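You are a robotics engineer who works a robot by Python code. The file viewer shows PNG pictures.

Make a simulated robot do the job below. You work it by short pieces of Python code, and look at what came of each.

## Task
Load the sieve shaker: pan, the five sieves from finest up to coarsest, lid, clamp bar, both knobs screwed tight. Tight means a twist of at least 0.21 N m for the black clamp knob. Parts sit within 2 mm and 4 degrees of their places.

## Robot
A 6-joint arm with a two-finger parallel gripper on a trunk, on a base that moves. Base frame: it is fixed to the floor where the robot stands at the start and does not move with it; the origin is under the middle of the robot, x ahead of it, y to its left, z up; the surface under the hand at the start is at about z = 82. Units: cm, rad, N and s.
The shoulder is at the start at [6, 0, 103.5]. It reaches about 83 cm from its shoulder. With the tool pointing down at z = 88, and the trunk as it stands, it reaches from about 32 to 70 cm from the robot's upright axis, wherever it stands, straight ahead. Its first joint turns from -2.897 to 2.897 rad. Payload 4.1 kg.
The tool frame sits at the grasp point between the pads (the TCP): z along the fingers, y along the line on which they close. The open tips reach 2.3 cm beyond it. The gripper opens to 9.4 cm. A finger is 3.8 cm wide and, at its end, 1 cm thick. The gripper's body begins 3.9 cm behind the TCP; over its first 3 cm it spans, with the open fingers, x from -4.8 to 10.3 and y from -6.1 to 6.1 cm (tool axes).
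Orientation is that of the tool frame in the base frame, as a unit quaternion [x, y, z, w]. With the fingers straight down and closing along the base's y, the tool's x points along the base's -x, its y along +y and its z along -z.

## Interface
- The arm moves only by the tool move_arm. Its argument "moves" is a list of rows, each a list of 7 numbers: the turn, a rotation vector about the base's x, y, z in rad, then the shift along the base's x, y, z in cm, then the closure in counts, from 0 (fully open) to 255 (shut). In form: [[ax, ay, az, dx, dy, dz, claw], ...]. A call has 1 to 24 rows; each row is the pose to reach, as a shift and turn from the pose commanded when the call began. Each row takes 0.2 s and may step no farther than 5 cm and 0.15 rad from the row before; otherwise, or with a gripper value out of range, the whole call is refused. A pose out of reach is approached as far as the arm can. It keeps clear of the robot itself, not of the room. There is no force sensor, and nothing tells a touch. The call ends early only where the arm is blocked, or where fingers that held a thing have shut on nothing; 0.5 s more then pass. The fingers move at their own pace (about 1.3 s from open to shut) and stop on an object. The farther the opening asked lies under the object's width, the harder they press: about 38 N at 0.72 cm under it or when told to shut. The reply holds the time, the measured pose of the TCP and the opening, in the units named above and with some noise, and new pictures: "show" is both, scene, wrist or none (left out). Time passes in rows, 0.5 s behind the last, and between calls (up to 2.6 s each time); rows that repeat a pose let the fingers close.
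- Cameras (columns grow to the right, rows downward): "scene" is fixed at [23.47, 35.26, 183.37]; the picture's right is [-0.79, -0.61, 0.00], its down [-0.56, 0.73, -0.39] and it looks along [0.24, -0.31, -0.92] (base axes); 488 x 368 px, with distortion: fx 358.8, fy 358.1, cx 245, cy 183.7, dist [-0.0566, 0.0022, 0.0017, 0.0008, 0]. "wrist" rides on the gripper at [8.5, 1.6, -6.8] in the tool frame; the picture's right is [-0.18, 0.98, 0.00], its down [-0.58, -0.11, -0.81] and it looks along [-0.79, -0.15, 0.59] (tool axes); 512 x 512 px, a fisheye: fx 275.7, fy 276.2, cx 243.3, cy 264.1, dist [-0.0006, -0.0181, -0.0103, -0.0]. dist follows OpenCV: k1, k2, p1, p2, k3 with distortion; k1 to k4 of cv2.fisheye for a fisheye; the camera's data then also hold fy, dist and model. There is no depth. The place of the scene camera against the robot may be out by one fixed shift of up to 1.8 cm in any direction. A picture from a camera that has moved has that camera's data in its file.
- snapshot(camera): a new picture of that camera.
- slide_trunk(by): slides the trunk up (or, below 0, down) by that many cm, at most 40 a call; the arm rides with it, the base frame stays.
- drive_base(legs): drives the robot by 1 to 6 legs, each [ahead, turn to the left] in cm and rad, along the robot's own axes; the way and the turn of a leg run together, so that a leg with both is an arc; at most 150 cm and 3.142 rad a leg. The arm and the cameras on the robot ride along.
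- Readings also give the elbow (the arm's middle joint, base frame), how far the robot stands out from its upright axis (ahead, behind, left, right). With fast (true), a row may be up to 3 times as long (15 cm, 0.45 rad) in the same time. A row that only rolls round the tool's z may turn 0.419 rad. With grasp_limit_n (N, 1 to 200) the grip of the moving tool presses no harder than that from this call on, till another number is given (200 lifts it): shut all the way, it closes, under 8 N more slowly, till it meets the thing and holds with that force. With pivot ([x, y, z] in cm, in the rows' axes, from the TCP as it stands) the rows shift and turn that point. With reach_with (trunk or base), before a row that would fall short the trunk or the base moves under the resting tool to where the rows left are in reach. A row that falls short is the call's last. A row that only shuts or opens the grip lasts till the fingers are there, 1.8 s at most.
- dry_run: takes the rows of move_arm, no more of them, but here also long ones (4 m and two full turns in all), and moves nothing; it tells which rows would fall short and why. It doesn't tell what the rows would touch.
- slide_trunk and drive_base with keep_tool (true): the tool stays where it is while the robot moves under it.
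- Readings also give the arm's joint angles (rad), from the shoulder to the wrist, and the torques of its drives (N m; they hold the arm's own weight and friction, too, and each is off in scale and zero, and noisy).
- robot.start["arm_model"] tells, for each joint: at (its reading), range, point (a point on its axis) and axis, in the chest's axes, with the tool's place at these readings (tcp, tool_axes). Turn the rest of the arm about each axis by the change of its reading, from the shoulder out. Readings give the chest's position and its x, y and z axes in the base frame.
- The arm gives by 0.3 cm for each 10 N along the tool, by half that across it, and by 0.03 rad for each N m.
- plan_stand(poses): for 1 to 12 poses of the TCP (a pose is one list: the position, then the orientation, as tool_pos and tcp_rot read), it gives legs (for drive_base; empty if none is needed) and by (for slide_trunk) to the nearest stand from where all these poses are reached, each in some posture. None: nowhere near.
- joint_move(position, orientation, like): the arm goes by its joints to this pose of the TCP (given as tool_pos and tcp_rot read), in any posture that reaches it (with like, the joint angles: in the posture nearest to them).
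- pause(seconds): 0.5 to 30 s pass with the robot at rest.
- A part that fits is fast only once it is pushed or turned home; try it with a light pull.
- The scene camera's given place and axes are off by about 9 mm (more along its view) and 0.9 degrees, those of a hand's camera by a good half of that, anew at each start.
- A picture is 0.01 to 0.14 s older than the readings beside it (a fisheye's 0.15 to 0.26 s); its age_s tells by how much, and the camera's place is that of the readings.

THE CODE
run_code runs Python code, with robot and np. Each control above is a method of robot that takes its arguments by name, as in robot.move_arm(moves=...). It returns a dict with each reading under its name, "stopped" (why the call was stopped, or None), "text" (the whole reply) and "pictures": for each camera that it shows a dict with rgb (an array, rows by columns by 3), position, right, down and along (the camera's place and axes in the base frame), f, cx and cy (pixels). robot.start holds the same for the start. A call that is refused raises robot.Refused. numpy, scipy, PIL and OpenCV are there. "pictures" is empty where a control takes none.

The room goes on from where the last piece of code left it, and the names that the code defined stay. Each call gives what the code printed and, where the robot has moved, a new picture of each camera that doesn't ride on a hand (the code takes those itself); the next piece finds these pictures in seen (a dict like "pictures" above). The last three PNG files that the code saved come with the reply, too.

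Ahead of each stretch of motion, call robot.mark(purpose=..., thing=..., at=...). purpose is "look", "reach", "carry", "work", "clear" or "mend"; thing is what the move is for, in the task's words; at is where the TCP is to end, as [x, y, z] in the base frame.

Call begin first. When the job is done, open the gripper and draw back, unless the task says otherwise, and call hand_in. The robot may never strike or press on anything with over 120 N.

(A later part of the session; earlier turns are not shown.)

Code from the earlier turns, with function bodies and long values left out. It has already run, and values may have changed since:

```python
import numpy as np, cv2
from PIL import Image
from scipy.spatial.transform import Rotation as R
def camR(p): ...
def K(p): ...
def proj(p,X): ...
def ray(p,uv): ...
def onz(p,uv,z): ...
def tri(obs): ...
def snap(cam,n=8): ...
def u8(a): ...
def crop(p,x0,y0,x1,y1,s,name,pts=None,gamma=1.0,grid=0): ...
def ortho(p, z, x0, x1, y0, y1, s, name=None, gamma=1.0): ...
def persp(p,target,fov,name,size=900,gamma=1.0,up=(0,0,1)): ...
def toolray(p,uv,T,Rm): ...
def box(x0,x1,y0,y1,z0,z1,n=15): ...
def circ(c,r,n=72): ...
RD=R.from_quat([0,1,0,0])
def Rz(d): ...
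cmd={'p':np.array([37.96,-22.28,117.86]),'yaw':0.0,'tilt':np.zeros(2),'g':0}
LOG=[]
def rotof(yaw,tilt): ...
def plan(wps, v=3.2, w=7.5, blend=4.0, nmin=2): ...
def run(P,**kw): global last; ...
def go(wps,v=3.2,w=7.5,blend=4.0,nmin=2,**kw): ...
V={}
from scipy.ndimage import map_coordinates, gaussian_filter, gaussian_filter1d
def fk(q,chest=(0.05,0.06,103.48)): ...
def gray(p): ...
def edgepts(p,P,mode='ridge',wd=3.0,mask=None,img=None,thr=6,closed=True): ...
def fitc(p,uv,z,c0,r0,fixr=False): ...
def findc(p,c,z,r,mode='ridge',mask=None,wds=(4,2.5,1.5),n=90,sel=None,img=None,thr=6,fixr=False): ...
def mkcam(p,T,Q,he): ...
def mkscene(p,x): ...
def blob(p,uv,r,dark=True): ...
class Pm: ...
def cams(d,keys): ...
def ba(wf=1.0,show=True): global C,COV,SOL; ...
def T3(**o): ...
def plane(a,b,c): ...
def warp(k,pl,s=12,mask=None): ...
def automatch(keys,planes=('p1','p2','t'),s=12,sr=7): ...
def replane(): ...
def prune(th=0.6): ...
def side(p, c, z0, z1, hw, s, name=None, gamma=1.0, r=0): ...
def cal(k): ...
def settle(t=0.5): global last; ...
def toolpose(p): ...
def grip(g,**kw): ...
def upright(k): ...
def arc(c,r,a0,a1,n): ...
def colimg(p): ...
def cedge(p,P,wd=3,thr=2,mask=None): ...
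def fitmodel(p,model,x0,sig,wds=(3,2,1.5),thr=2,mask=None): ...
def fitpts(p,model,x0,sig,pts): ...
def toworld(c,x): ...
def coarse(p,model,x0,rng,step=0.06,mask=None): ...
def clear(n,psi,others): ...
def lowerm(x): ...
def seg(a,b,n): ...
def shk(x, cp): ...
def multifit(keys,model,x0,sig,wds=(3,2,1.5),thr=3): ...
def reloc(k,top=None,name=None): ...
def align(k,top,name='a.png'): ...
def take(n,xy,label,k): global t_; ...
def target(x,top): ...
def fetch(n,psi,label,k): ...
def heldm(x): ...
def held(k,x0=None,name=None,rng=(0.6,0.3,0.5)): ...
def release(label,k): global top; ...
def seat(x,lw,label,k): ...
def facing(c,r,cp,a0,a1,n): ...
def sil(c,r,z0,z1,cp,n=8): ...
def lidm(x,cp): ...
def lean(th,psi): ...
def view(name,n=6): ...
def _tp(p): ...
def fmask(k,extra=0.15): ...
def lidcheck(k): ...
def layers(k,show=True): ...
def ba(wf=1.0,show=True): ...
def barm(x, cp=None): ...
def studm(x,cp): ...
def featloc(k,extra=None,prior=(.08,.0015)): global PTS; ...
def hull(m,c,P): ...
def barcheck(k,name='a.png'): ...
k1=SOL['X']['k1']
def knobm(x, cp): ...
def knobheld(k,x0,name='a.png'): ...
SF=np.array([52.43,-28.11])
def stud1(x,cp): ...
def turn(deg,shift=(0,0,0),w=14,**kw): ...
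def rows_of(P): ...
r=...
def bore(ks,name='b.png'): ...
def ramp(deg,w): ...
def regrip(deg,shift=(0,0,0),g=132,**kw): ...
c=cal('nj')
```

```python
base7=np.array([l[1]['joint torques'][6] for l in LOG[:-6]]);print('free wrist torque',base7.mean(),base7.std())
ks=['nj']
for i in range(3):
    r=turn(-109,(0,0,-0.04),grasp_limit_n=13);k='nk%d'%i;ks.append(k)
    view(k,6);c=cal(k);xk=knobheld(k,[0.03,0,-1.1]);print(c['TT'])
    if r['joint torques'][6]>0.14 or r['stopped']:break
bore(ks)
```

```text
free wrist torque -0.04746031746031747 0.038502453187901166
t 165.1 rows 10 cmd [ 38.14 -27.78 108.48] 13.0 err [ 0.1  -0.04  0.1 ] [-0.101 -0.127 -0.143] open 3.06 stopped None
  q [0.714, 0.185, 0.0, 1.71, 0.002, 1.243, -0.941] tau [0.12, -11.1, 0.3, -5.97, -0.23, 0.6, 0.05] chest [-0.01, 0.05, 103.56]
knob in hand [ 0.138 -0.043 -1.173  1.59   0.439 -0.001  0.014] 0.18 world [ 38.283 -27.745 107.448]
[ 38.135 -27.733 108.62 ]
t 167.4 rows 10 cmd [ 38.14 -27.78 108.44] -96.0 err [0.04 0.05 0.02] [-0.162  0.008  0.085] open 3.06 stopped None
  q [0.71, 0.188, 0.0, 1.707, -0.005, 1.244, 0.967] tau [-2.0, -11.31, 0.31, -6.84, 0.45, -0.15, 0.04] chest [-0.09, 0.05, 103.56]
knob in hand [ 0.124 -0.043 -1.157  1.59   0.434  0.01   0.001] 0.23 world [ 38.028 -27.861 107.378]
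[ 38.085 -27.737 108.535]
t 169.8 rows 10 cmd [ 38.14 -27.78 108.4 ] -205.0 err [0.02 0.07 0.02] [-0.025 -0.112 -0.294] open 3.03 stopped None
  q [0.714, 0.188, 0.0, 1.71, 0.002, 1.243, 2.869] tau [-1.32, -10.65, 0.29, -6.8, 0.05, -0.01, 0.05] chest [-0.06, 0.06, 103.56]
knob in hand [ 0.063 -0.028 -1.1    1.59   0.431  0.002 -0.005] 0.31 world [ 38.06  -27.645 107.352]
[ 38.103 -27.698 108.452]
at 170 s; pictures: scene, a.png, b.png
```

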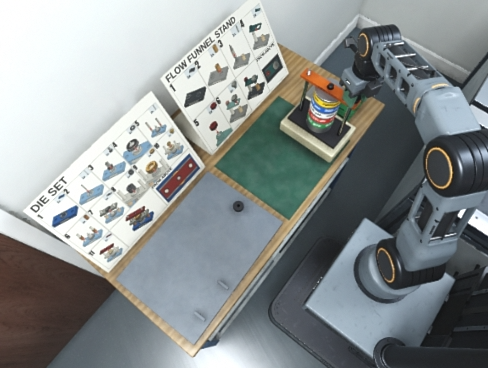

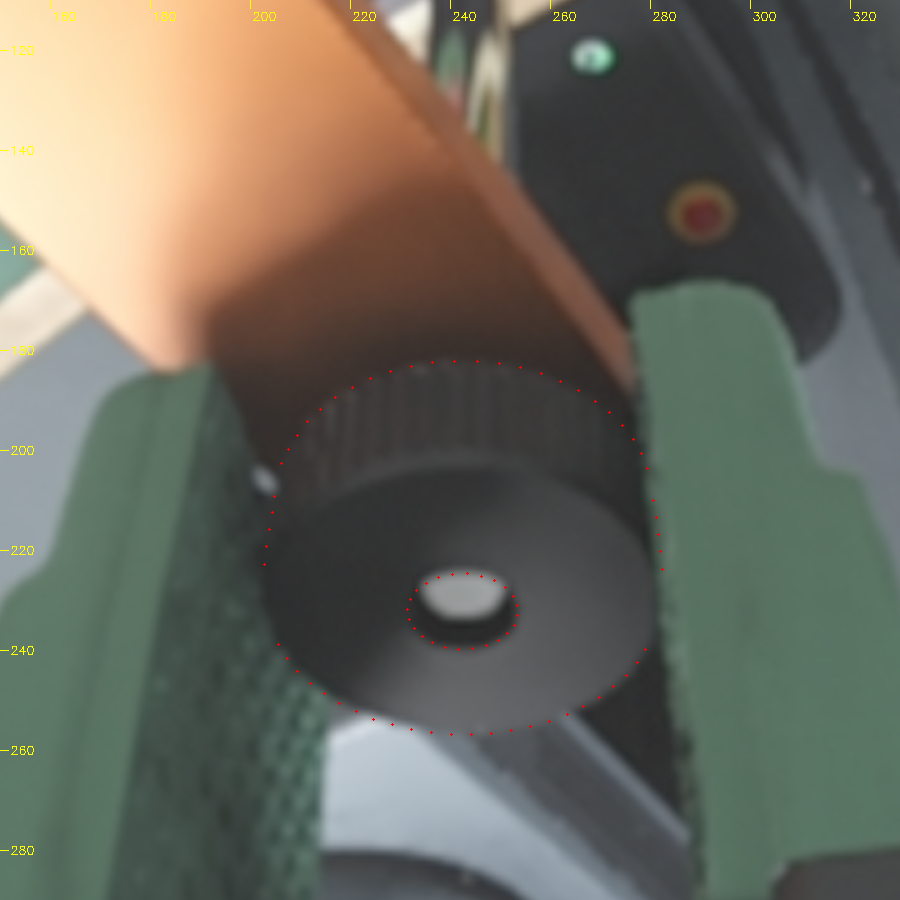

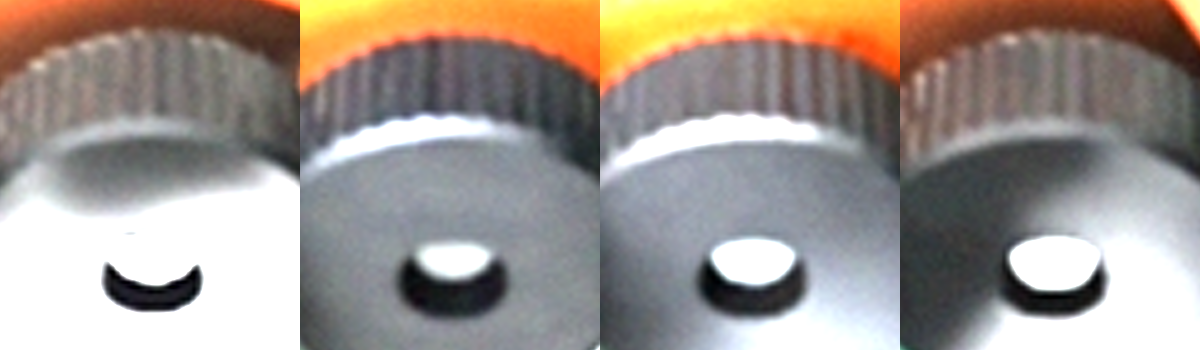

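```python
regrip(327,(-0.02,0.0,0.0))
view('nl',6);c=cal('nl');xk=knobheld('nl',[0.03,0,-1.05]);ks=['nl']
for i in range(4):
    r=turn(-81.5,(0,0,-0.025));k='nm%d'%i;ks.append(k)
    view(k,6);c=cal(k);xk=knobheld(k,[0.03,0,-1.1]);print(c['TT'])
    if r['joint torques'][6]>0.15 or r['stopped']:break
bore(ks)
```

```text
t 176.0 rows 19 cmd [ 38.12 -27.78 108.4 ] 122.0 err [ 0.12 -0.1  -0.19] [ 0.1   -0.056 -0.154] open 3.14 stopped None
  q [0.714, 0.19, 0.0, 1.71, 0.0, 1.241, -2.841] tau [-1.79, -12.31, 0.5, -7.86, -0.11, -0.02, -0.02] chest [-0.05, 0.06, 103.56]
knob in hand [ 0.081 -0.03  -0.972  1.59   0.433 -0.005 -0.01 ] 0.19 world [ 38.107 -27.682 107.315]
t 178.0 rows 8 cmd [ 38.12  -27.78  108.375] 40.5 err [ 0.15  -0.13  -0.195] [ 0.107  0.04  -0.152] open 3.14 stopped None
  q [0.716, 0.192, 0.0, 1.71, 0.002, 1.243, -1.421] tau [-0.3, -12.99, 0.27, -8.74, -0.44, 0.06, 0.01] chest [-0.02, 0.07, 103.56]
knob in hand [ 0.166 -0.045 -1.035  1.59   0.439  0.001  0.003] 0.21 world [ 38.281 -27.79  107.269]
[ 38.126 -27.867 108.304]
t 180.4 rows 8 cmd [ 38.12 -27.78 108.35] -41.0 err [ 0.15 -0.14 -0.19] [ 0.04   0.107 -0.072] open 3.14 stopped None
  q [0.714, 0.19, 0.0, 1.71, 0.0, 1.239, 0.002] tau [-1.03, -14.09, 0.02, -9.99, 0.11, 0.02, -0.15] chest [-0.04, 0.04, 103.56]
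knob in hand [ 0.144 -0.041 -1.012  1.59   0.441  0.003  0.014] 0.23 world [ 38.226 -27.957 107.29 ]
[ 38.144 -27.832 108.303]
t 182.4 rows 8 cmd [ 38.12  -27.78  108.325] -122.5 err [ 0.03  -0.03  -0.025] [0.    0.    0.142] open 3.14 stopped None
  q [0.714, 0.19, 0.0, 1.712, 0.002, 1.241, 1.421] tau [0.35, -13.88, 0.35, -9.95, -0.27, 0.11, 0.04] chest [-0.01, 0.05, 103.56]
knob in hand [ 0.104 -0.028 -0.98   1.59   0.432 -0.009 -0.003] 0.35 world [ 37.997 -27.821 107.361]
[ 38.076 -27.751 108.341]
t 184.4 rows 8 cmd [ 38.12 -27.78 108.3 ] -204.0 err [ 0.05 -0.05 -0.02] [ 0.16   0.2   -0.125] open 3.14 stopped None
  q [0.712, 0.194, 0.0, 1.71, -0.002, 1.241, 2.85] tau [-2.53, -13.93, -0.13, -9.4, 0.43, -0.24, 0.01] chest [-0.06, 0.04, 103.56]
knob in hand [ 0.044 -0.019 -0.935  1.59   0.426 -0.004 -0.001] 0.22 world [ 38.137 -27.745 107.333]
[ 38.172 -27.781 108.268]
at 184 s; pictures: scene, a.png, b.png
```

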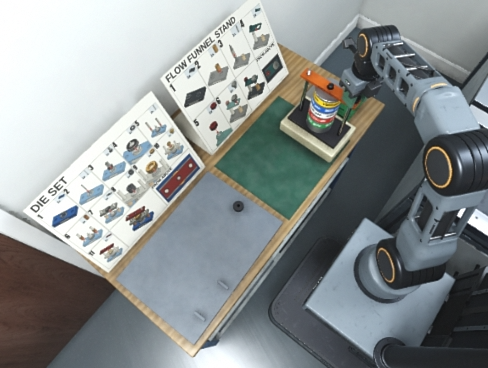

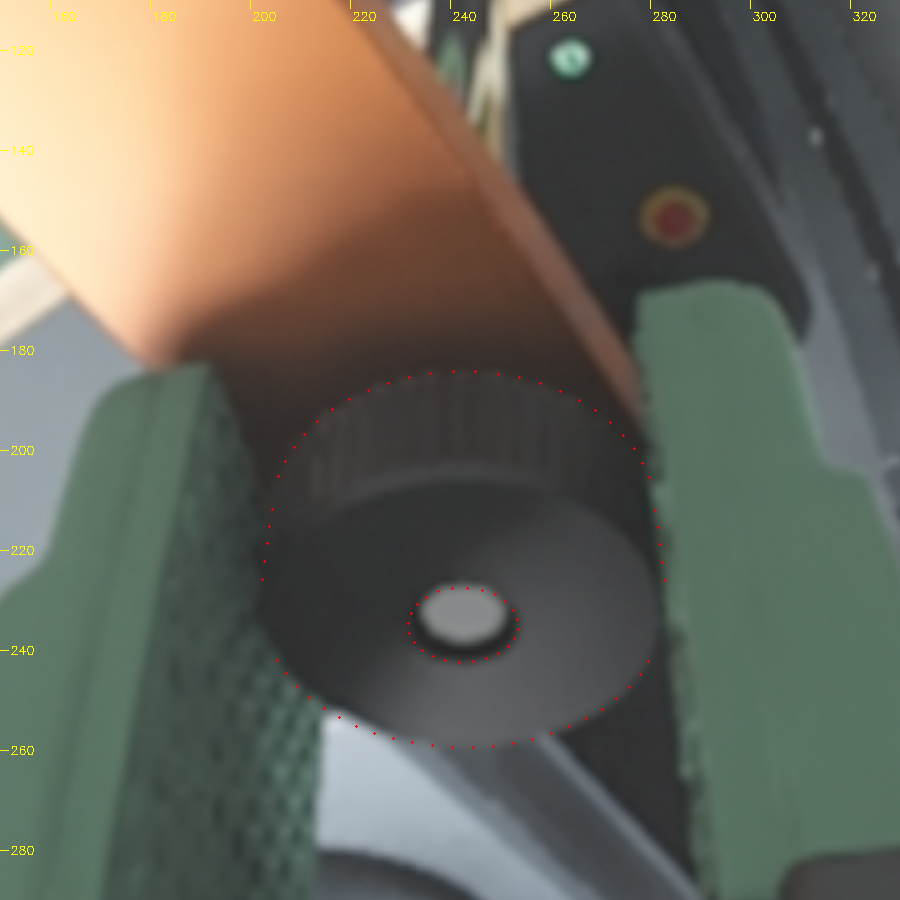

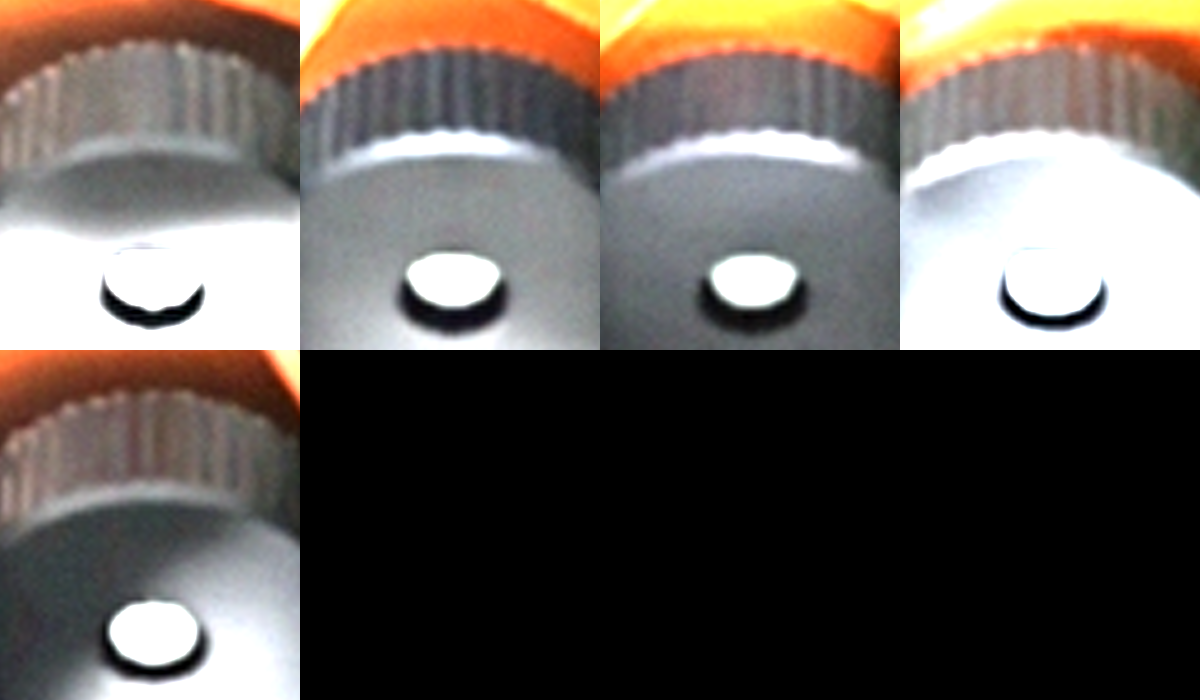

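```python
regrip(326,(0,0.0,0.05),grasp_limit_n=16)
view('nn',6);c=cal('nn');xk=knobheld('nn',[0.03,0,-1.05]);ks=['nn']
for i in range(4):
    r=turn(-81.5,(0,0,-0.03));k='no%d'%i;ks.append(k)
    view(k,6);c=cal(k);xk=knobheld(k,[0.03,0,-1.1]);print(c['TT'])
    if r['joint torques'][6]>0.15 or r['stopped']:break
bore(ks)
```

```text
t 190.3 rows 19 cmd [ 38.12 -27.78 108.35] 122.0 err [-0.04 -0.02  0.04] [-0.045  0.156  0.002] open 3.07 stopped None
  q [0.712, 0.192, 0.0, 1.707, -0.002, 1.244, -2.84] tau [-2.09, -12.19, 0.39, -7.93, 0.51, -0.29, -0.05] chest [-0.08, 0.05, 103.56]
knob in hand [ 0.118 -0.018 -1.161  1.59   0.428 -0.    -0.012] 0.3 world [ 38.055 -27.651 107.255]
t 192.3 rows 8 cmd [ 38.12 -27.78 108.32] 40.5 err [-0.08 -0.01  0.04] [ 0.215  0.079 -0.26 ] open 3.07 stopped None
  q [0.712, 0.19, 0.0, 1.71, 0.0, 1.244, -1.414] tau [-2.66, -12.2, 0.45, -7.25, 0.57, 0.43, -0.01] chest [-0.06, 0.02, 103.56]
knob in hand [ 0.306 -0.068 -1.401  1.591  0.332 -0.001 -0.064] 0.45 world [ 38.339 -27.593 106.99 ]
[ 38.064 -27.741 108.391]
t 194.8 rows 8 cmd [ 38.12 -27.78 108.29] -41.0 err [-0.04 -0.06  0.06] [ 0.215 -0.08   0.035] open 3.07 stopped None
  q [0.716, 0.192, 0.0, 1.707, 0.003, 1.243, -0.003] tau [-0.92, -10.5, 0.34, -7.75, -0.12, -0.25, 0.01] chest [-0.07, 0.07, 103.57]
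knob in hand [ 0.291 -0.062 -1.383  1.591  0.315  0.002 -0.047] 0.28 world [ 38.232 -28.048 107.006]
[ 38.049 -27.815 108.388]
t 196.7 rows 8 cmd [ 38.12 -27.78 108.26] -122.5 err [ 0.05  0.07 -0.01] [0.    0.    0.242] open 3.07 stopped None
  q [0.712, 0.188, 0.0, 1.714, -0.002, 1.237, 1.421] tau [-0.89, -10.68, 0.31, -6.83, 0.03, -0.07, 0.04] chest [-0.06, 0.06, 103.56]
knob in hand [ 0.227 -0.05  -1.291  1.591  0.326 -0.004 -0.036] 0.25 world [ 37.954 -27.841 107.018]
[ 38.117 -27.674 108.308]
t 198.6 rows 8 cmd [ 38.12 -27.78 108.23] -204.0 err [0.07 0.04 0.  ] [-0.088  0.136  0.347] open 3.07 stopped None
  q [0.712, 0.192, 0.0, 1.71, -0.002, 1.241, 2.843] tau [-1.3, -11.04, 0.19, -6.76, 0.0, -0.1, 0.05] chest [-0.06, 0.06, 103.56]
knob in hand [ 0.112 -0.029 -1.163  1.59   0.312 -0.001 -0.016] 0.16 world [ 38.033 -27.678 107.14 ]
[ 38.127 -27.748 108.303]
at 199 s; pictures: scene, a.png, b.png
```

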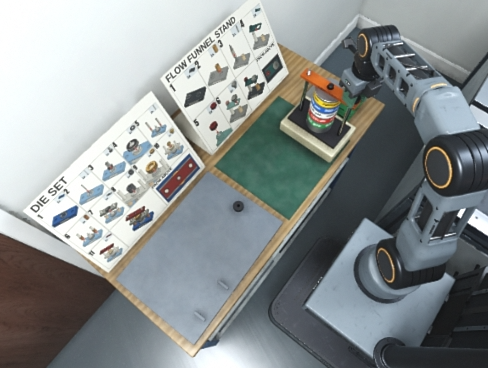

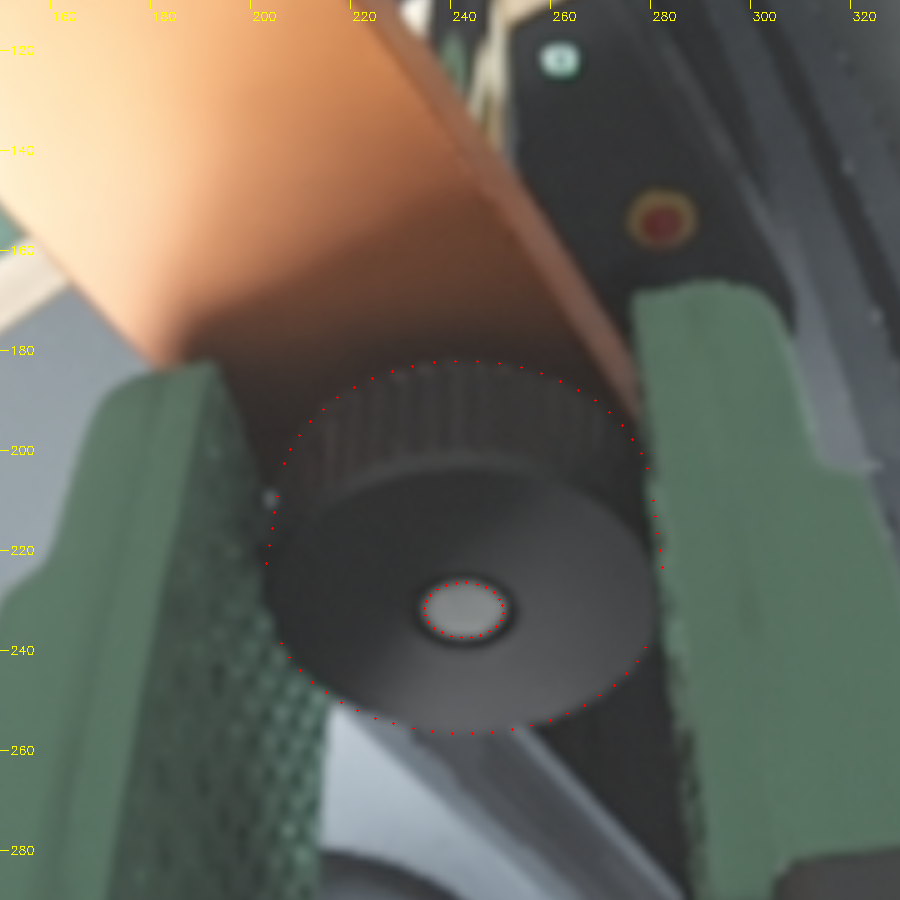

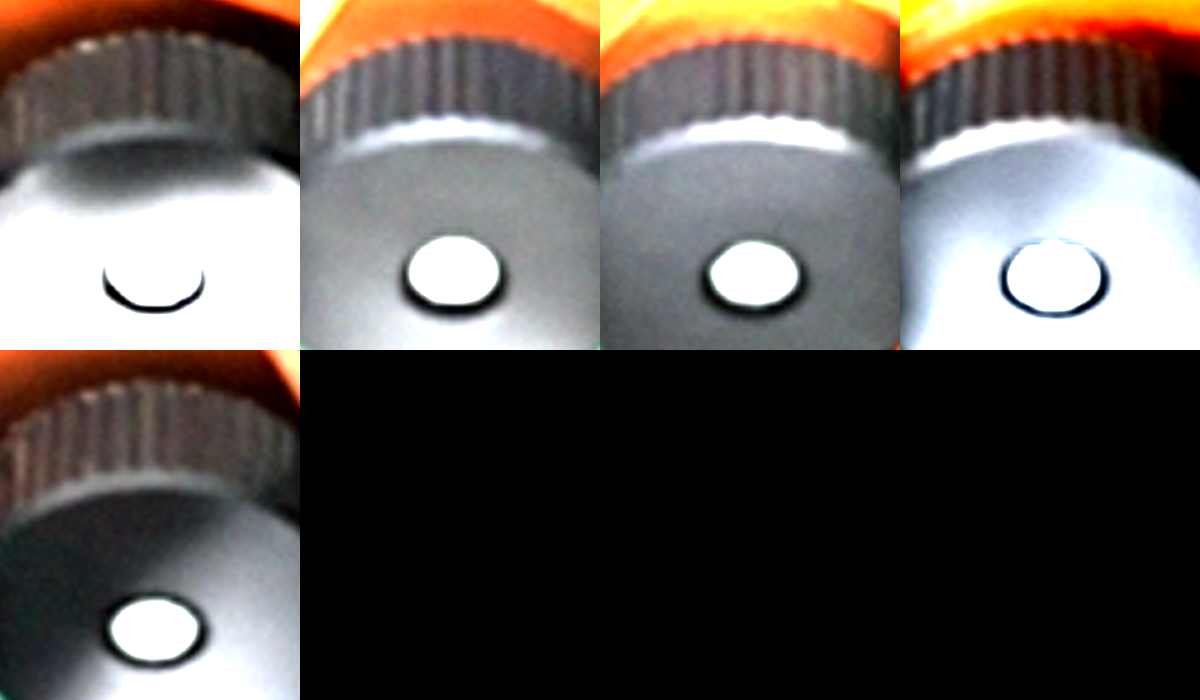

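```python
def knob2(k):
    u=upright(k);m=fmask(k,0.05);mod=lambda x:knobm(x,u['position'])[1:]
    z=-1.1;x=coarse(u,mod,np.r_[0.05,-0.03,z,1.59,0.42,0,0],(0.4,0.15,0),0.02,m)
    x,e,sd=fitmodel(u,mod,x,np.r_[1,1,1e-3,1e-3,.01,1e-4,1e-4],wds=(2,1.5),thr=0.8,mask=m);return u,x
def knurl(k):
    u,x=knob2(k);a=np.radians(np.arange(118,220,0.2));Z=np.linspace(-0.3,-1.0,14)
    X=np.stack([x[0]+1.57*np.cos(a)+0*Z[:,None],-0.03+1.57*np.sin(a)+0*Z[:,None],x[2]+Z[:,None]+0*a],-1)
    uv=proj(u,X.reshape(-1,3)).astype(np.float32).reshape(*X.shape[:2],2);g=cv2.remap(gray(V[k]),uv[...,0],uv[...,1],cv2.INTER_CUBIC).mean(0)
    g=g-gaussian_filter1d(g,20);return a,g
ks=['ng','na','nb','nd','ne','nf','ni','nj','nk0','nk1','nk2','nl','nm0','nm1','nm2','nm3','nn','no0','no1','no2','no3']
G_={k:knurl(k) for k in ks};Ns=np.arange(30,90);a=G_['na'][0];wn=np.hanning(len(a))
S_=sum(np.abs(np.exp(1j*Ns[:,None]*a)@(g*wn)) for a,g in G_.values());NK=Ns[S_.argmax()];print(NK)
def phase(k):
    a,g=knurl(k);z=np.exp(1j*NK*(a-np.radians(169)))@(g*wn);return round(np.degrees(np.angle(z))),round(abs(z)/wn.sum(),2)
print({k:phase(k) for k in ks})
Image.fromarray(cv2.resize(u8(np.array([128+45*g/g.std() for a,g in G_.values()])),(1020,630),interpolation=cv2.INTER_NEAREST)).save('a.png')
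Image.fromarray(np.vstack([np.hstack([crop(V[k],226,216,260,248,8,'b.png',gamma=0.6) for k in kk]) for kk in(('ni','nk2','nm3','no3'),('nd','nj','nl','nn'),('nm0','no0','nm1','no1'))])).save('b.png')
```

```text
47
{'ng': (40, np.float64(0.07)), 'na': (55, np.float64(0.6)), 'nb': (47, np.float64(0.49)), 'nd': (10, np.float64(0.56)), 'ne': (-11, np.float64(0.18)), 'nf': (-41, np.float64(0.35)), 'ni': (-177, np.float64(0.02)), 'nj': (81, np.float64(0.43)), 'nk0': (91, np.float64(0.51)), 'nk1': (106, np.float64(0.56)), 'nk2': (112, np.float64(0.41)), 'nl': (-65, np.float64(0.29)), 'nm0': (-45, np.float64(0.5)), 'nm1': (129, np.float64(0.25)), 'nm2': (-101, np.float64(0.43)), 'nm3': (173, np.float64(0.11)), 'nn': (72, np.float64(0.32)), 'no0': (89, np.float64(0.61)), 'no1': (-94, np.float64(0.58)), 'no2': (71, np.float64(0.77)), 'no3': (67, np.float64(0.37))}
at 199 s; pictures: a.png, b.png
```

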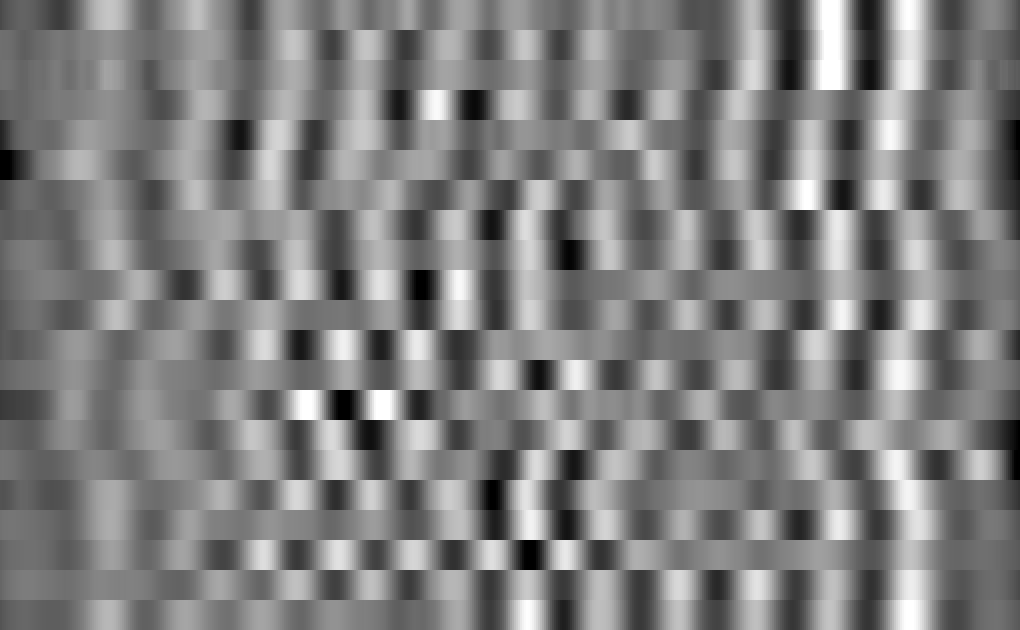

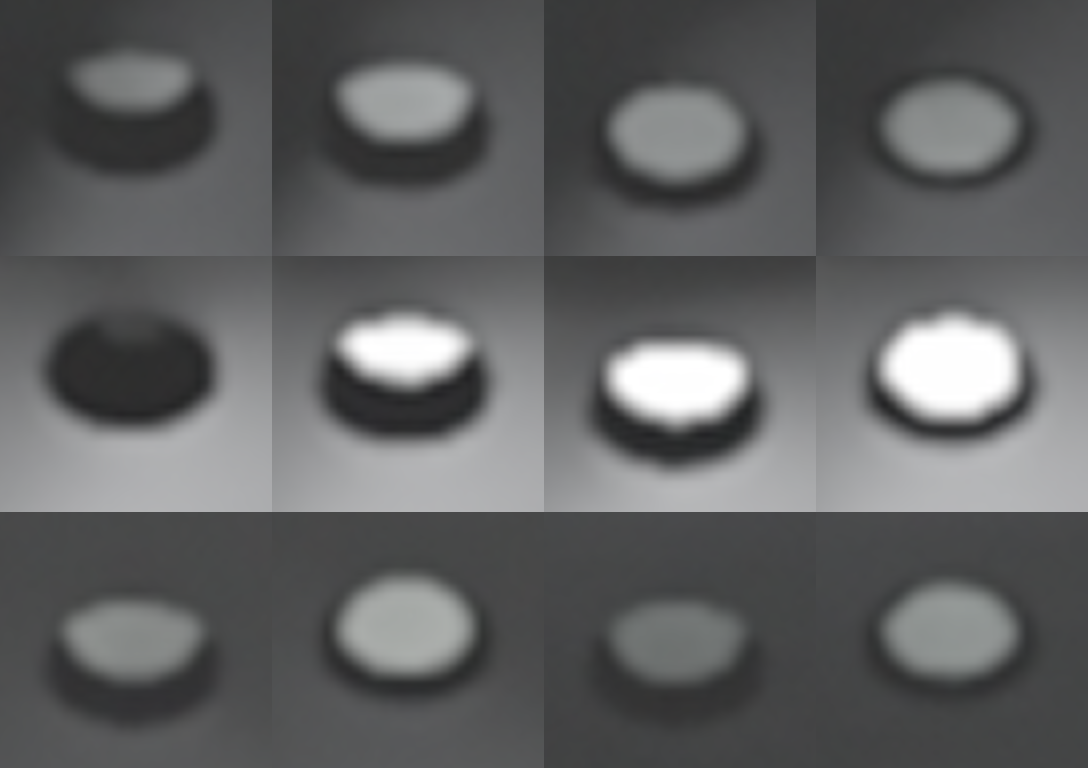

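```python
def knurl(k):
    u,x=knob2(k);a=np.radians(np.arange(118,220,0.2));Z=np.linspace(-0.3,-1.0,14)
    X=np.stack([x[0]+1.57*np.cos(a)+0*Z[:,None],-0.03+1.57*np.sin(a)+0*Z[:,None],x[2]+Z[:,None]+0*a],-1)
    uv=proj(u,X.reshape(-1,3)).astype(np.float32).reshape(*X.shape[:2],2);g=cv2.remap(gray(V[k]),uv[...,0],uv[...,1],cv2.INTER_CUBIC).mean(0)
    g=g-gaussian_filter1d(g,20);return a,g
def strip(ks,name='b.png'):
    o=[crop(V[k],226,212,260,248,8,name,gamma=0.6) for k in ks];o+=[0*o[0]]*(-len(o)%4)
    Image.fromarray(np.vstack([np.hstack(o[i:i+4]) for i in range(0,len(o),4)])).save(name)
def stroke(tag,segs,thr=0.15):
    view(tag,6);cal(tag);ks=[tag];print('phase',phase(tag))
    for i,d in enumerate(segs):
        r=turn(-d,(0,0,-0.125*d/360));k=tag+str(i);ks.append(k);view(k,6);c=cal(k);print('   phase',phase(k),'TT',c['TT'])
        if r['joint torques'][6]>thr or r['stopped']:break
    strip(ks);return r
regrip(326,(0,0.0,0.05))
r=stroke('np',[110,72,72,72])
```

```text
t 204.6 rows 19 cmd [ 38.12 -27.78 108.28] 122.0 err [ 0.02  0.08 -0.06] [ 0.211  0.145 -0.054] open 2.92 stopped None
  q [0.712, 0.19, 0.0, 1.712, -0.002, 1.243, -2.841] tau [-1.19, -11.77, 0.12, -8.15, 0.05, -0.03, -0.14] chest [-0.05, 0.06, 103.56]
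phase (-89, np.float64(0.31))
t 207.0 rows 10 cmd [ 38.12  -27.78  108.242] 12.0 err [ 0.06   0.03  -0.042] [ 0.24 -0.09  0.06] open 2.92 stopped None
  q [0.716, 0.192, 0.0, 1.712, 0.003, 1.237, -0.927] tau [0.11, -12.1, 0.42, -7.28, -0.5, -0.07, 0.05] chest [-0.03, 0.08, 103.56]
   phase (-72, np.float64(0.72)) TT [ 38.093 -27.804 108.221]
t 208.9 rows 7 cmd [ 38.12  -27.78  108.217] -60.0 err [ 0.05  -0.    -0.037] [-0.355  0.073  0.51 ] open 3.1 stopped None
  q [0.71, 0.19, 0.0, 1.714, -0.005, 1.234, 0.33] tau [-1.87, -11.94, -0.04, -7.84, 0.63, 0.09, 0.23] chest [-0.07, 0.03, 103.56]
   phase (100, np.float64(0.86)) TT [ 38.118 -27.764 108.213]
at 209 s; pictures: scene, b.png
```

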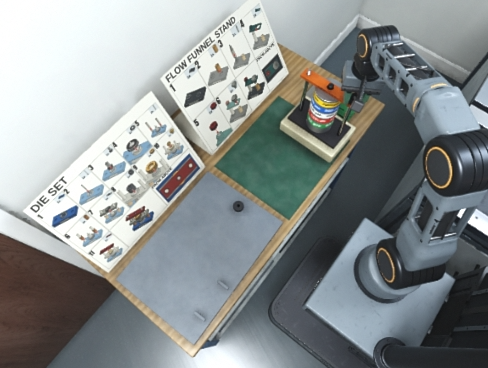

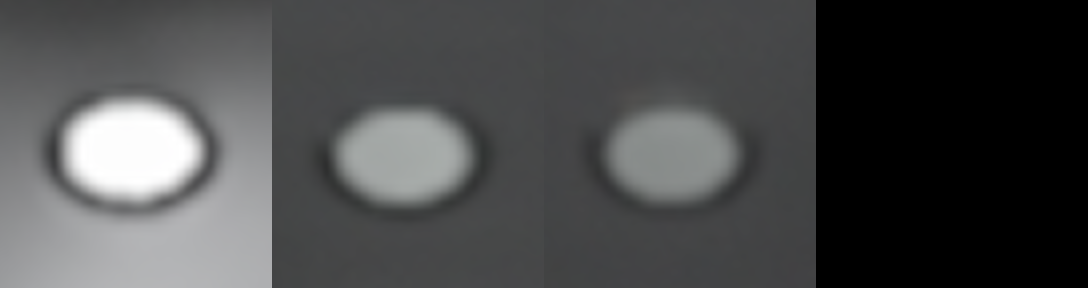

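```python
r=turn(-15,w=4,grasp_limit_n=30)
view('nq',6);cal('nq');print(phase('nq'));strip(['np1','nq'])
```

```text
t 210.4 rows 6 cmd [ 38.12  -27.78  108.217] -75.0 err [ 0.     0.01  -0.107] [-0.14  -0.182  0.527] open 2.98 stopped None
  q [0.712, 0.188, 0.0, 1.717, -0.003, 1.234, 0.588] tau [-0.73, -12.17, 0.61, -7.61, 0.01, -0.09, 0.1] chest [-0.05, 0.06, 103.56]
(40, np.float64(0.6))
at 210 s; pictures: scene, b.png
```

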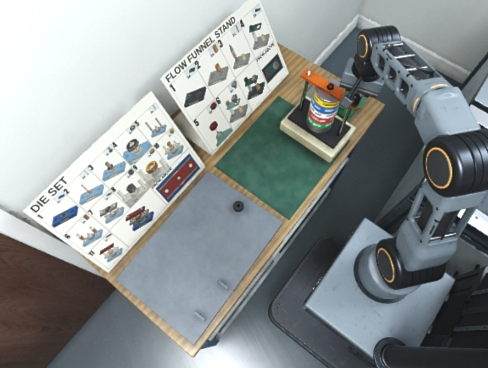

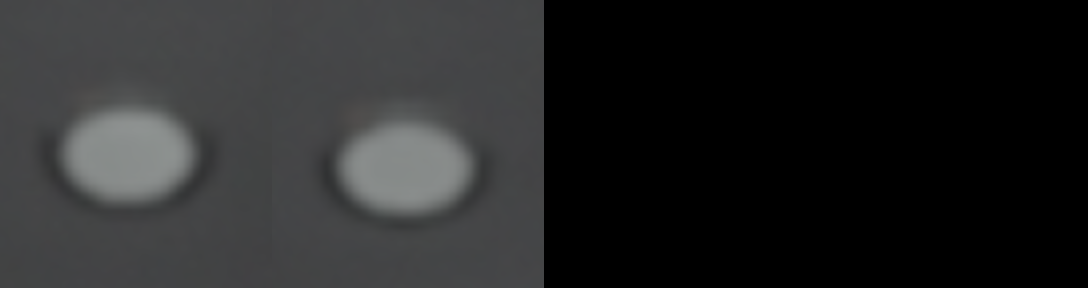

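```python
def twist(deg,n,**kw):
    return run(np.array([np.r_[cmd['p'],cmd['yaw']+deg*(i+1)/n,cmd['g'],0,0] for i in range(n)]),**kw)
r=twist(-24.4,3)
view('nr',8);cal('nr');print(phase('nr'))
Image.fromarray(np.hstack([crop(V[k],180,150,305,265,3.2,'a.png',gamma=0.55) for k in('np1','nq','nr')])).save('a.png')
bore(['np0','np1','nq','nr'])
```

```text
t 211.3 rows 3 cmd [ 38.12  -27.78  108.217] -99.4 err [ 0.01   0.04  -0.117] [-0.161  0.013  0.888] open 3.02 stopped None
  q [0.71, 0.188, 0.0, 1.717, -0.003, 1.234, 1.009] tau [-0.45, -11.32, 0.55, -6.51, 0.28, -0.09, 0.48] chest [-0.06, 0.07, 103.57]
(123, np.float64(0.12))
at 211 s; pictures: scene, a.png, b.png
```

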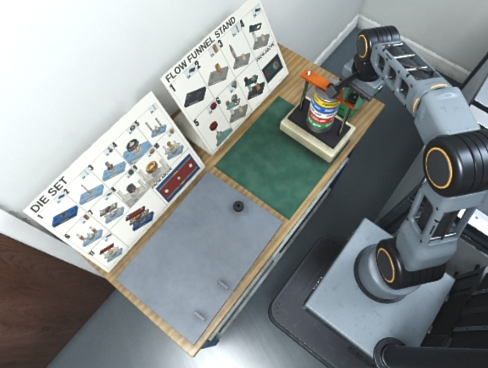

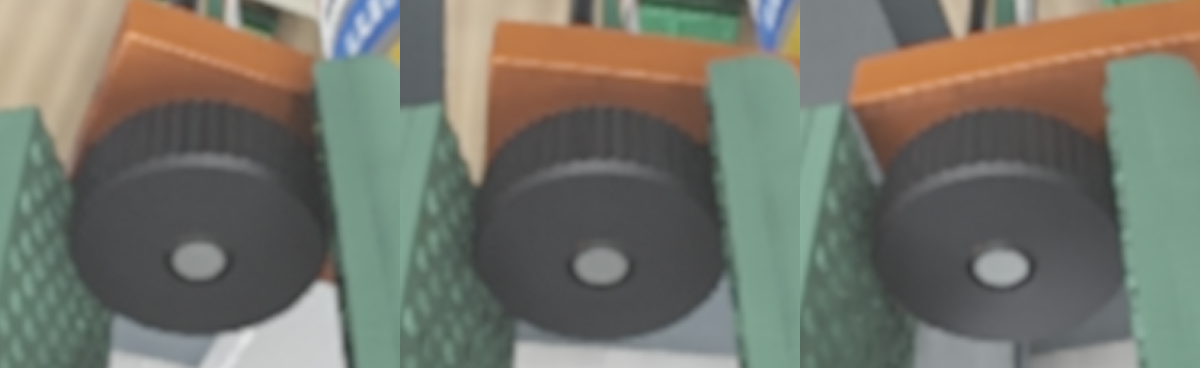

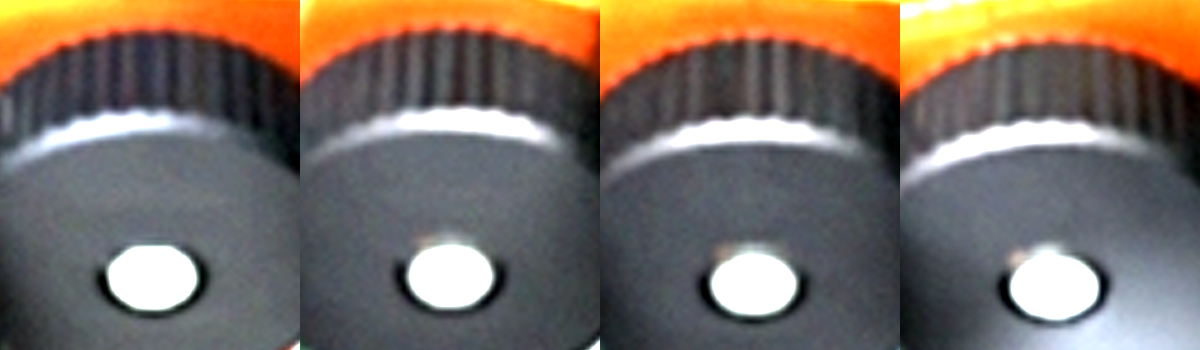

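```python
settle();print(last['joint angles'],np.degrees((R.from_quat(last['tcp_rot'])*(Rz(cmd['yaw'])*RD).inv()).as_rotvec()))
view('ns',8);cal('ns');print(phase('ns'))
```

```text
t 211.8 err [ 0.01   0.05  -0.117] fk [ 0.087  0.126 -0.063] open 3.01 tau [-0.88, -10.91, 0.53, -6.8, 0.17, -0.04, 0.5]
[0.71, 0.188, 0.0, 1.717, -0.003, 1.234, 1.012] [-0.162  0.013  0.801]
(-55, np.float64(0.26))
at 212 s; pictures: scene
```

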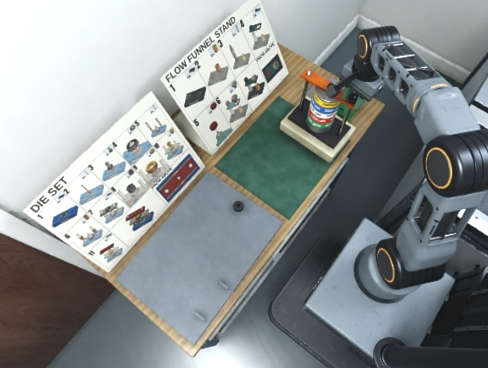

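```python
robot.mark(purpose='clear',thing='first clamp knob',at=[38.1,-27.8,114])
grip(110,grasp_limit_n=20)
view('nt',8);cal('nt')
p=cmd['p'];robot.mark(purpose='reach',thing='second clamp knob',at=[float(k1[0]),float(k1[1]),86.35])
P=plan([[p[0],p[1],114.5,cmd['yaw']+4],[41,-14,112,-55],[k1[0],k1[1],96,25],[k1[0],k1[1],89,25]],3.8,8.2,[2.5,7,4]);print(len(P))
dr=robot.dry_run(moves=rows_of(P))['text'];assert dr.startswith('every row'),dr
run(P);view('fh',8);c=cal('fh');fmask('fh')
xk,sd=multifit(['fh'],knobm,np.r_[k1[:2],85.3,1.585,0.42,0,0],np.r_[1,1,.3,.001,.03,1e-4,1e-4],wds=(6,4,3,2,1.5),thr=1.5);print(xk,sd,c['TT'])
crop(c,100,70,400,330,3.5,'a.png',grid=20,pts=np.vstack([proj(c,P) for P in knobm(xk,c['position'])]),gamma=0.7)
crop(C['nt'],0,0,512,400,2.2,'b.png',gamma=0.8)
```

```text
t 212.5 rows 1 cmd [ 38.12  -27.78  108.217] -99.4 err [ 0.     0.05  -0.137] [-0.161  0.013  0.317] open 5.29 stopped None
  q [0.71, 0.188, 0.0, 1.717, -0.003, 1.232, 1.021] tau [-1.28, -12.1, 0.18, -8.24, 0.03, -0.07, -0.03] chest [-0.05, 0.06, 103.56]
20
t 217.0 rows 20 cmd [48.663  8.481 89.   ] 25.0 err [-0.083 -0.141 -0.18 ] [-0.087 -0.137 -0.042] open 5.29 stopped None
  q [-0.192, 0.503, 0.0, 1.904, -0.002, 0.735, -0.241] tau [-0.83, -15.44, 0.51, -6.08, 0.06, -0.07, -0.06] chest [-0.06, 0.06, 103.56]
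[48.646  8.488 85.187  1.585  0.43  -0.     0.   ] 0.28477324514887314 [48.624  8.339 88.879]
at 217 s; pictures: scene, a.png, b.png
```

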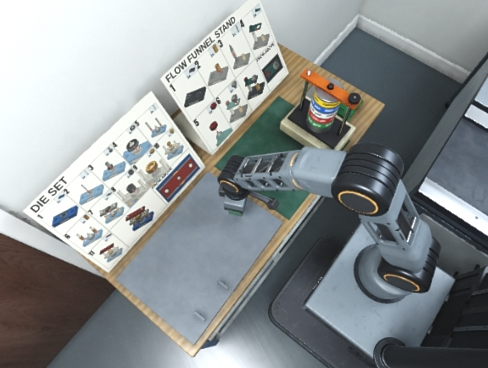

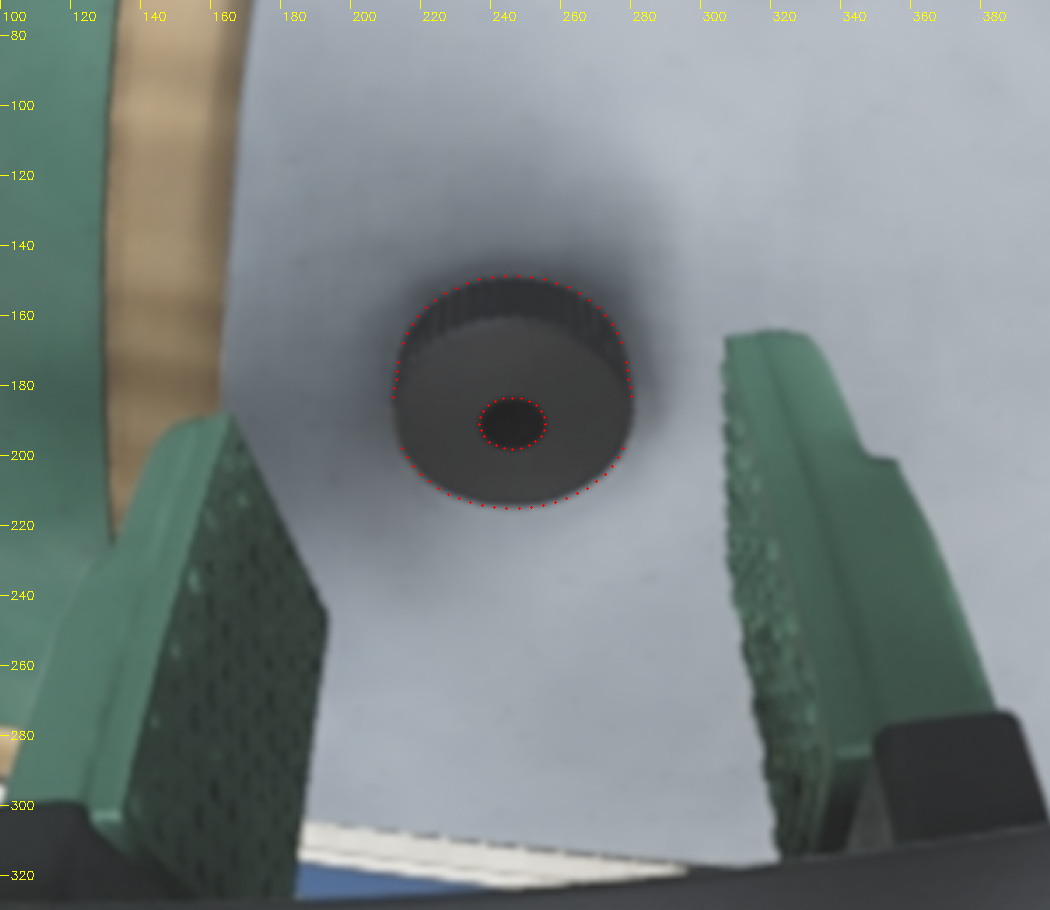

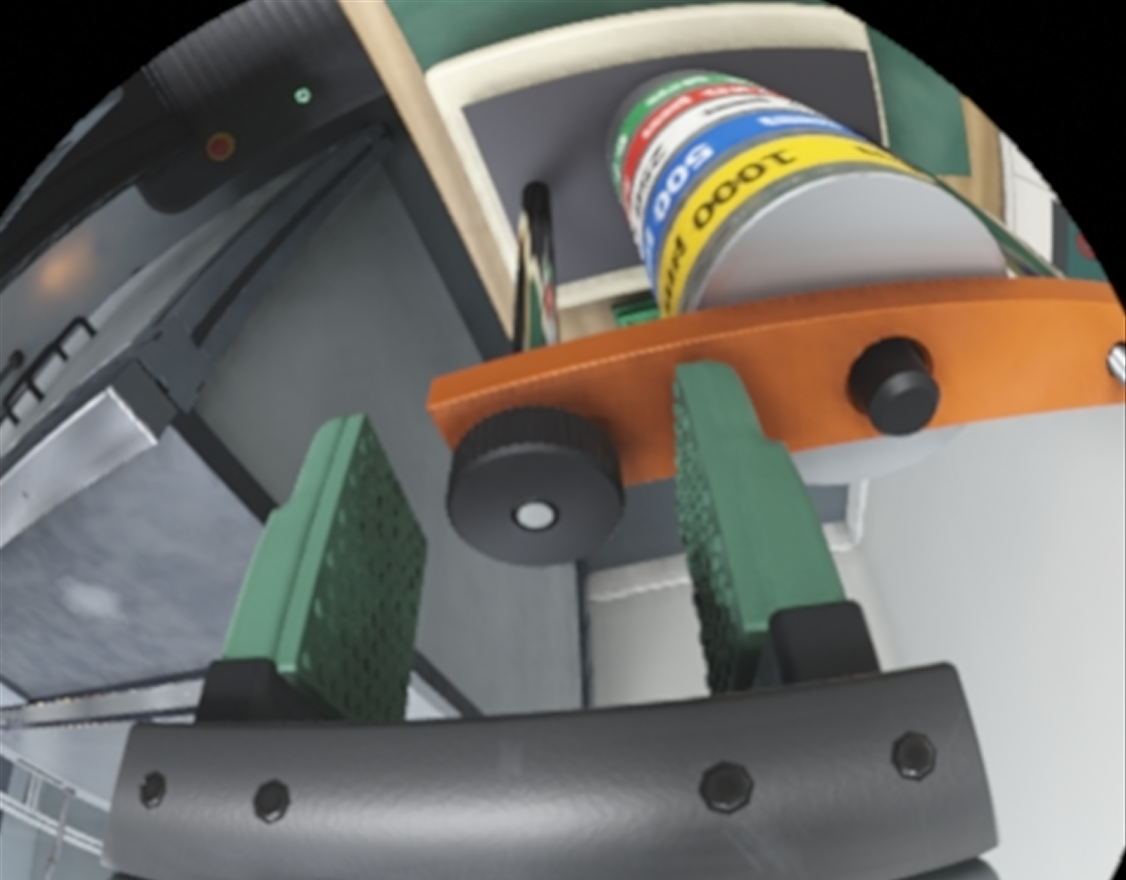

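```python
go([[48.68,8.48,86.35,25,125]],v=1.2)
r=grip(255)
view('fg',8);c=cal('fg');xk=knobheld('fg',[0,0,-1.1]);print(c['TT'])
assert 2.8<r['opening']<3.3 and np.abs(xk[:2]).max()<0.35
robot.mark(purpose='carry',thing='second clamp knob',at=[float(SF[0]),float(SF[1]),108.7])
P=plan([[48.68,8.48,96,28],[52,-13,114,112],[SF[0]+0.05,SF[1]-0.07,115,132],[SF[0]+0.05,SF[1]-0.07,112.5,132]],3.8,8,[4,7,2.5]);print(len(P))
dr=robot.dry_run(moves=rows_of(P))['text'];assert dr.startswith('every row'),dr
run(P);settle();view('fa',10);c=cal('fa');xk=knobheld('fa',xk[:3],'b.png')
x,sd=multifit(['fa'],stud1,np.r_[SF,107.29],np.array([1,1,.05]),wds=(3,2,1.5,1.2));print('stud',x,sd,c['TT']);xst=x
crop(c,0,0,512,400,2.2,'a.png',grid=20,pts=np.vstack([proj(c,P) for P in stud1(x,c['position'])]),gamma=0.8)
```

```text
t 219.1 rows 5 cmd [48.68  8.48 86.35] 25.0 err [ 0.   -0.23 -0.05] [-0.087 -0.137 -0.042] open 4.69 stopped None
  q [-0.194, 0.562, 0.0, 1.908, -0.003, 0.672, -0.239] tau [-1.05, -14.37, 0.23, -5.79, -0.03, -0.15, 0.03] chest [-0.05, 0.07, 103.56]
t 220.6 rows 1 cmd [48.68  8.48 86.35] 25.0 err [ 0.   -0.21 -0.08] [-0.112 -0.025 -0.042] open 3.07 stopped None
  q [-0.195, 0.564, 0.0, 1.908, -0.003, 0.672, -0.237] tau [-1.47, -15.45, 0.28, -5.82, -0.03, -0.09, 0.04] chest [-0.05, 0.07, 103.56]
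knob in hand [ 0.135 -0.036 -1.008  1.59   0.438 -0.003  0.012] 0.16 world [48.739  8.434 85.208]
[48.602  8.411 86.216]
19
t 224.9 rows 19 cmd [ 52.48 -28.18 112.5 ] 132.0 err [-0.31 -0.07  0.01] [ 0.198  0.163 -0.158] open 3.07 stopped None
  q [0.548, 0.593, 0.0, 1.0, 0.0, 1.552, -2.85] tau [-1.33, -17.89, 0.39, -8.62, -0.06, -0.01, 0.01] chest [-0.05, 0.06, 103.56]
t 225.4 err [-0.29 -0.05  0.04] fk [-0.187  0.049  0.095] open 3.07 tau [-1.24, -17.72, 0.69, -8.4, -0.01, -0.08, -0.03]
knob in hand [ 0.177 -0.049 -1.052  1.59   0.424  0.    -0.005] 0.16 world [ 52.131 -28.004 111.583]
stud [ 52.563 -28.13  107.278] 0.3905665174750467 [ 52.215 -28.172 112.634]
at 225 s; pictures: scene, b.png, a.png
```

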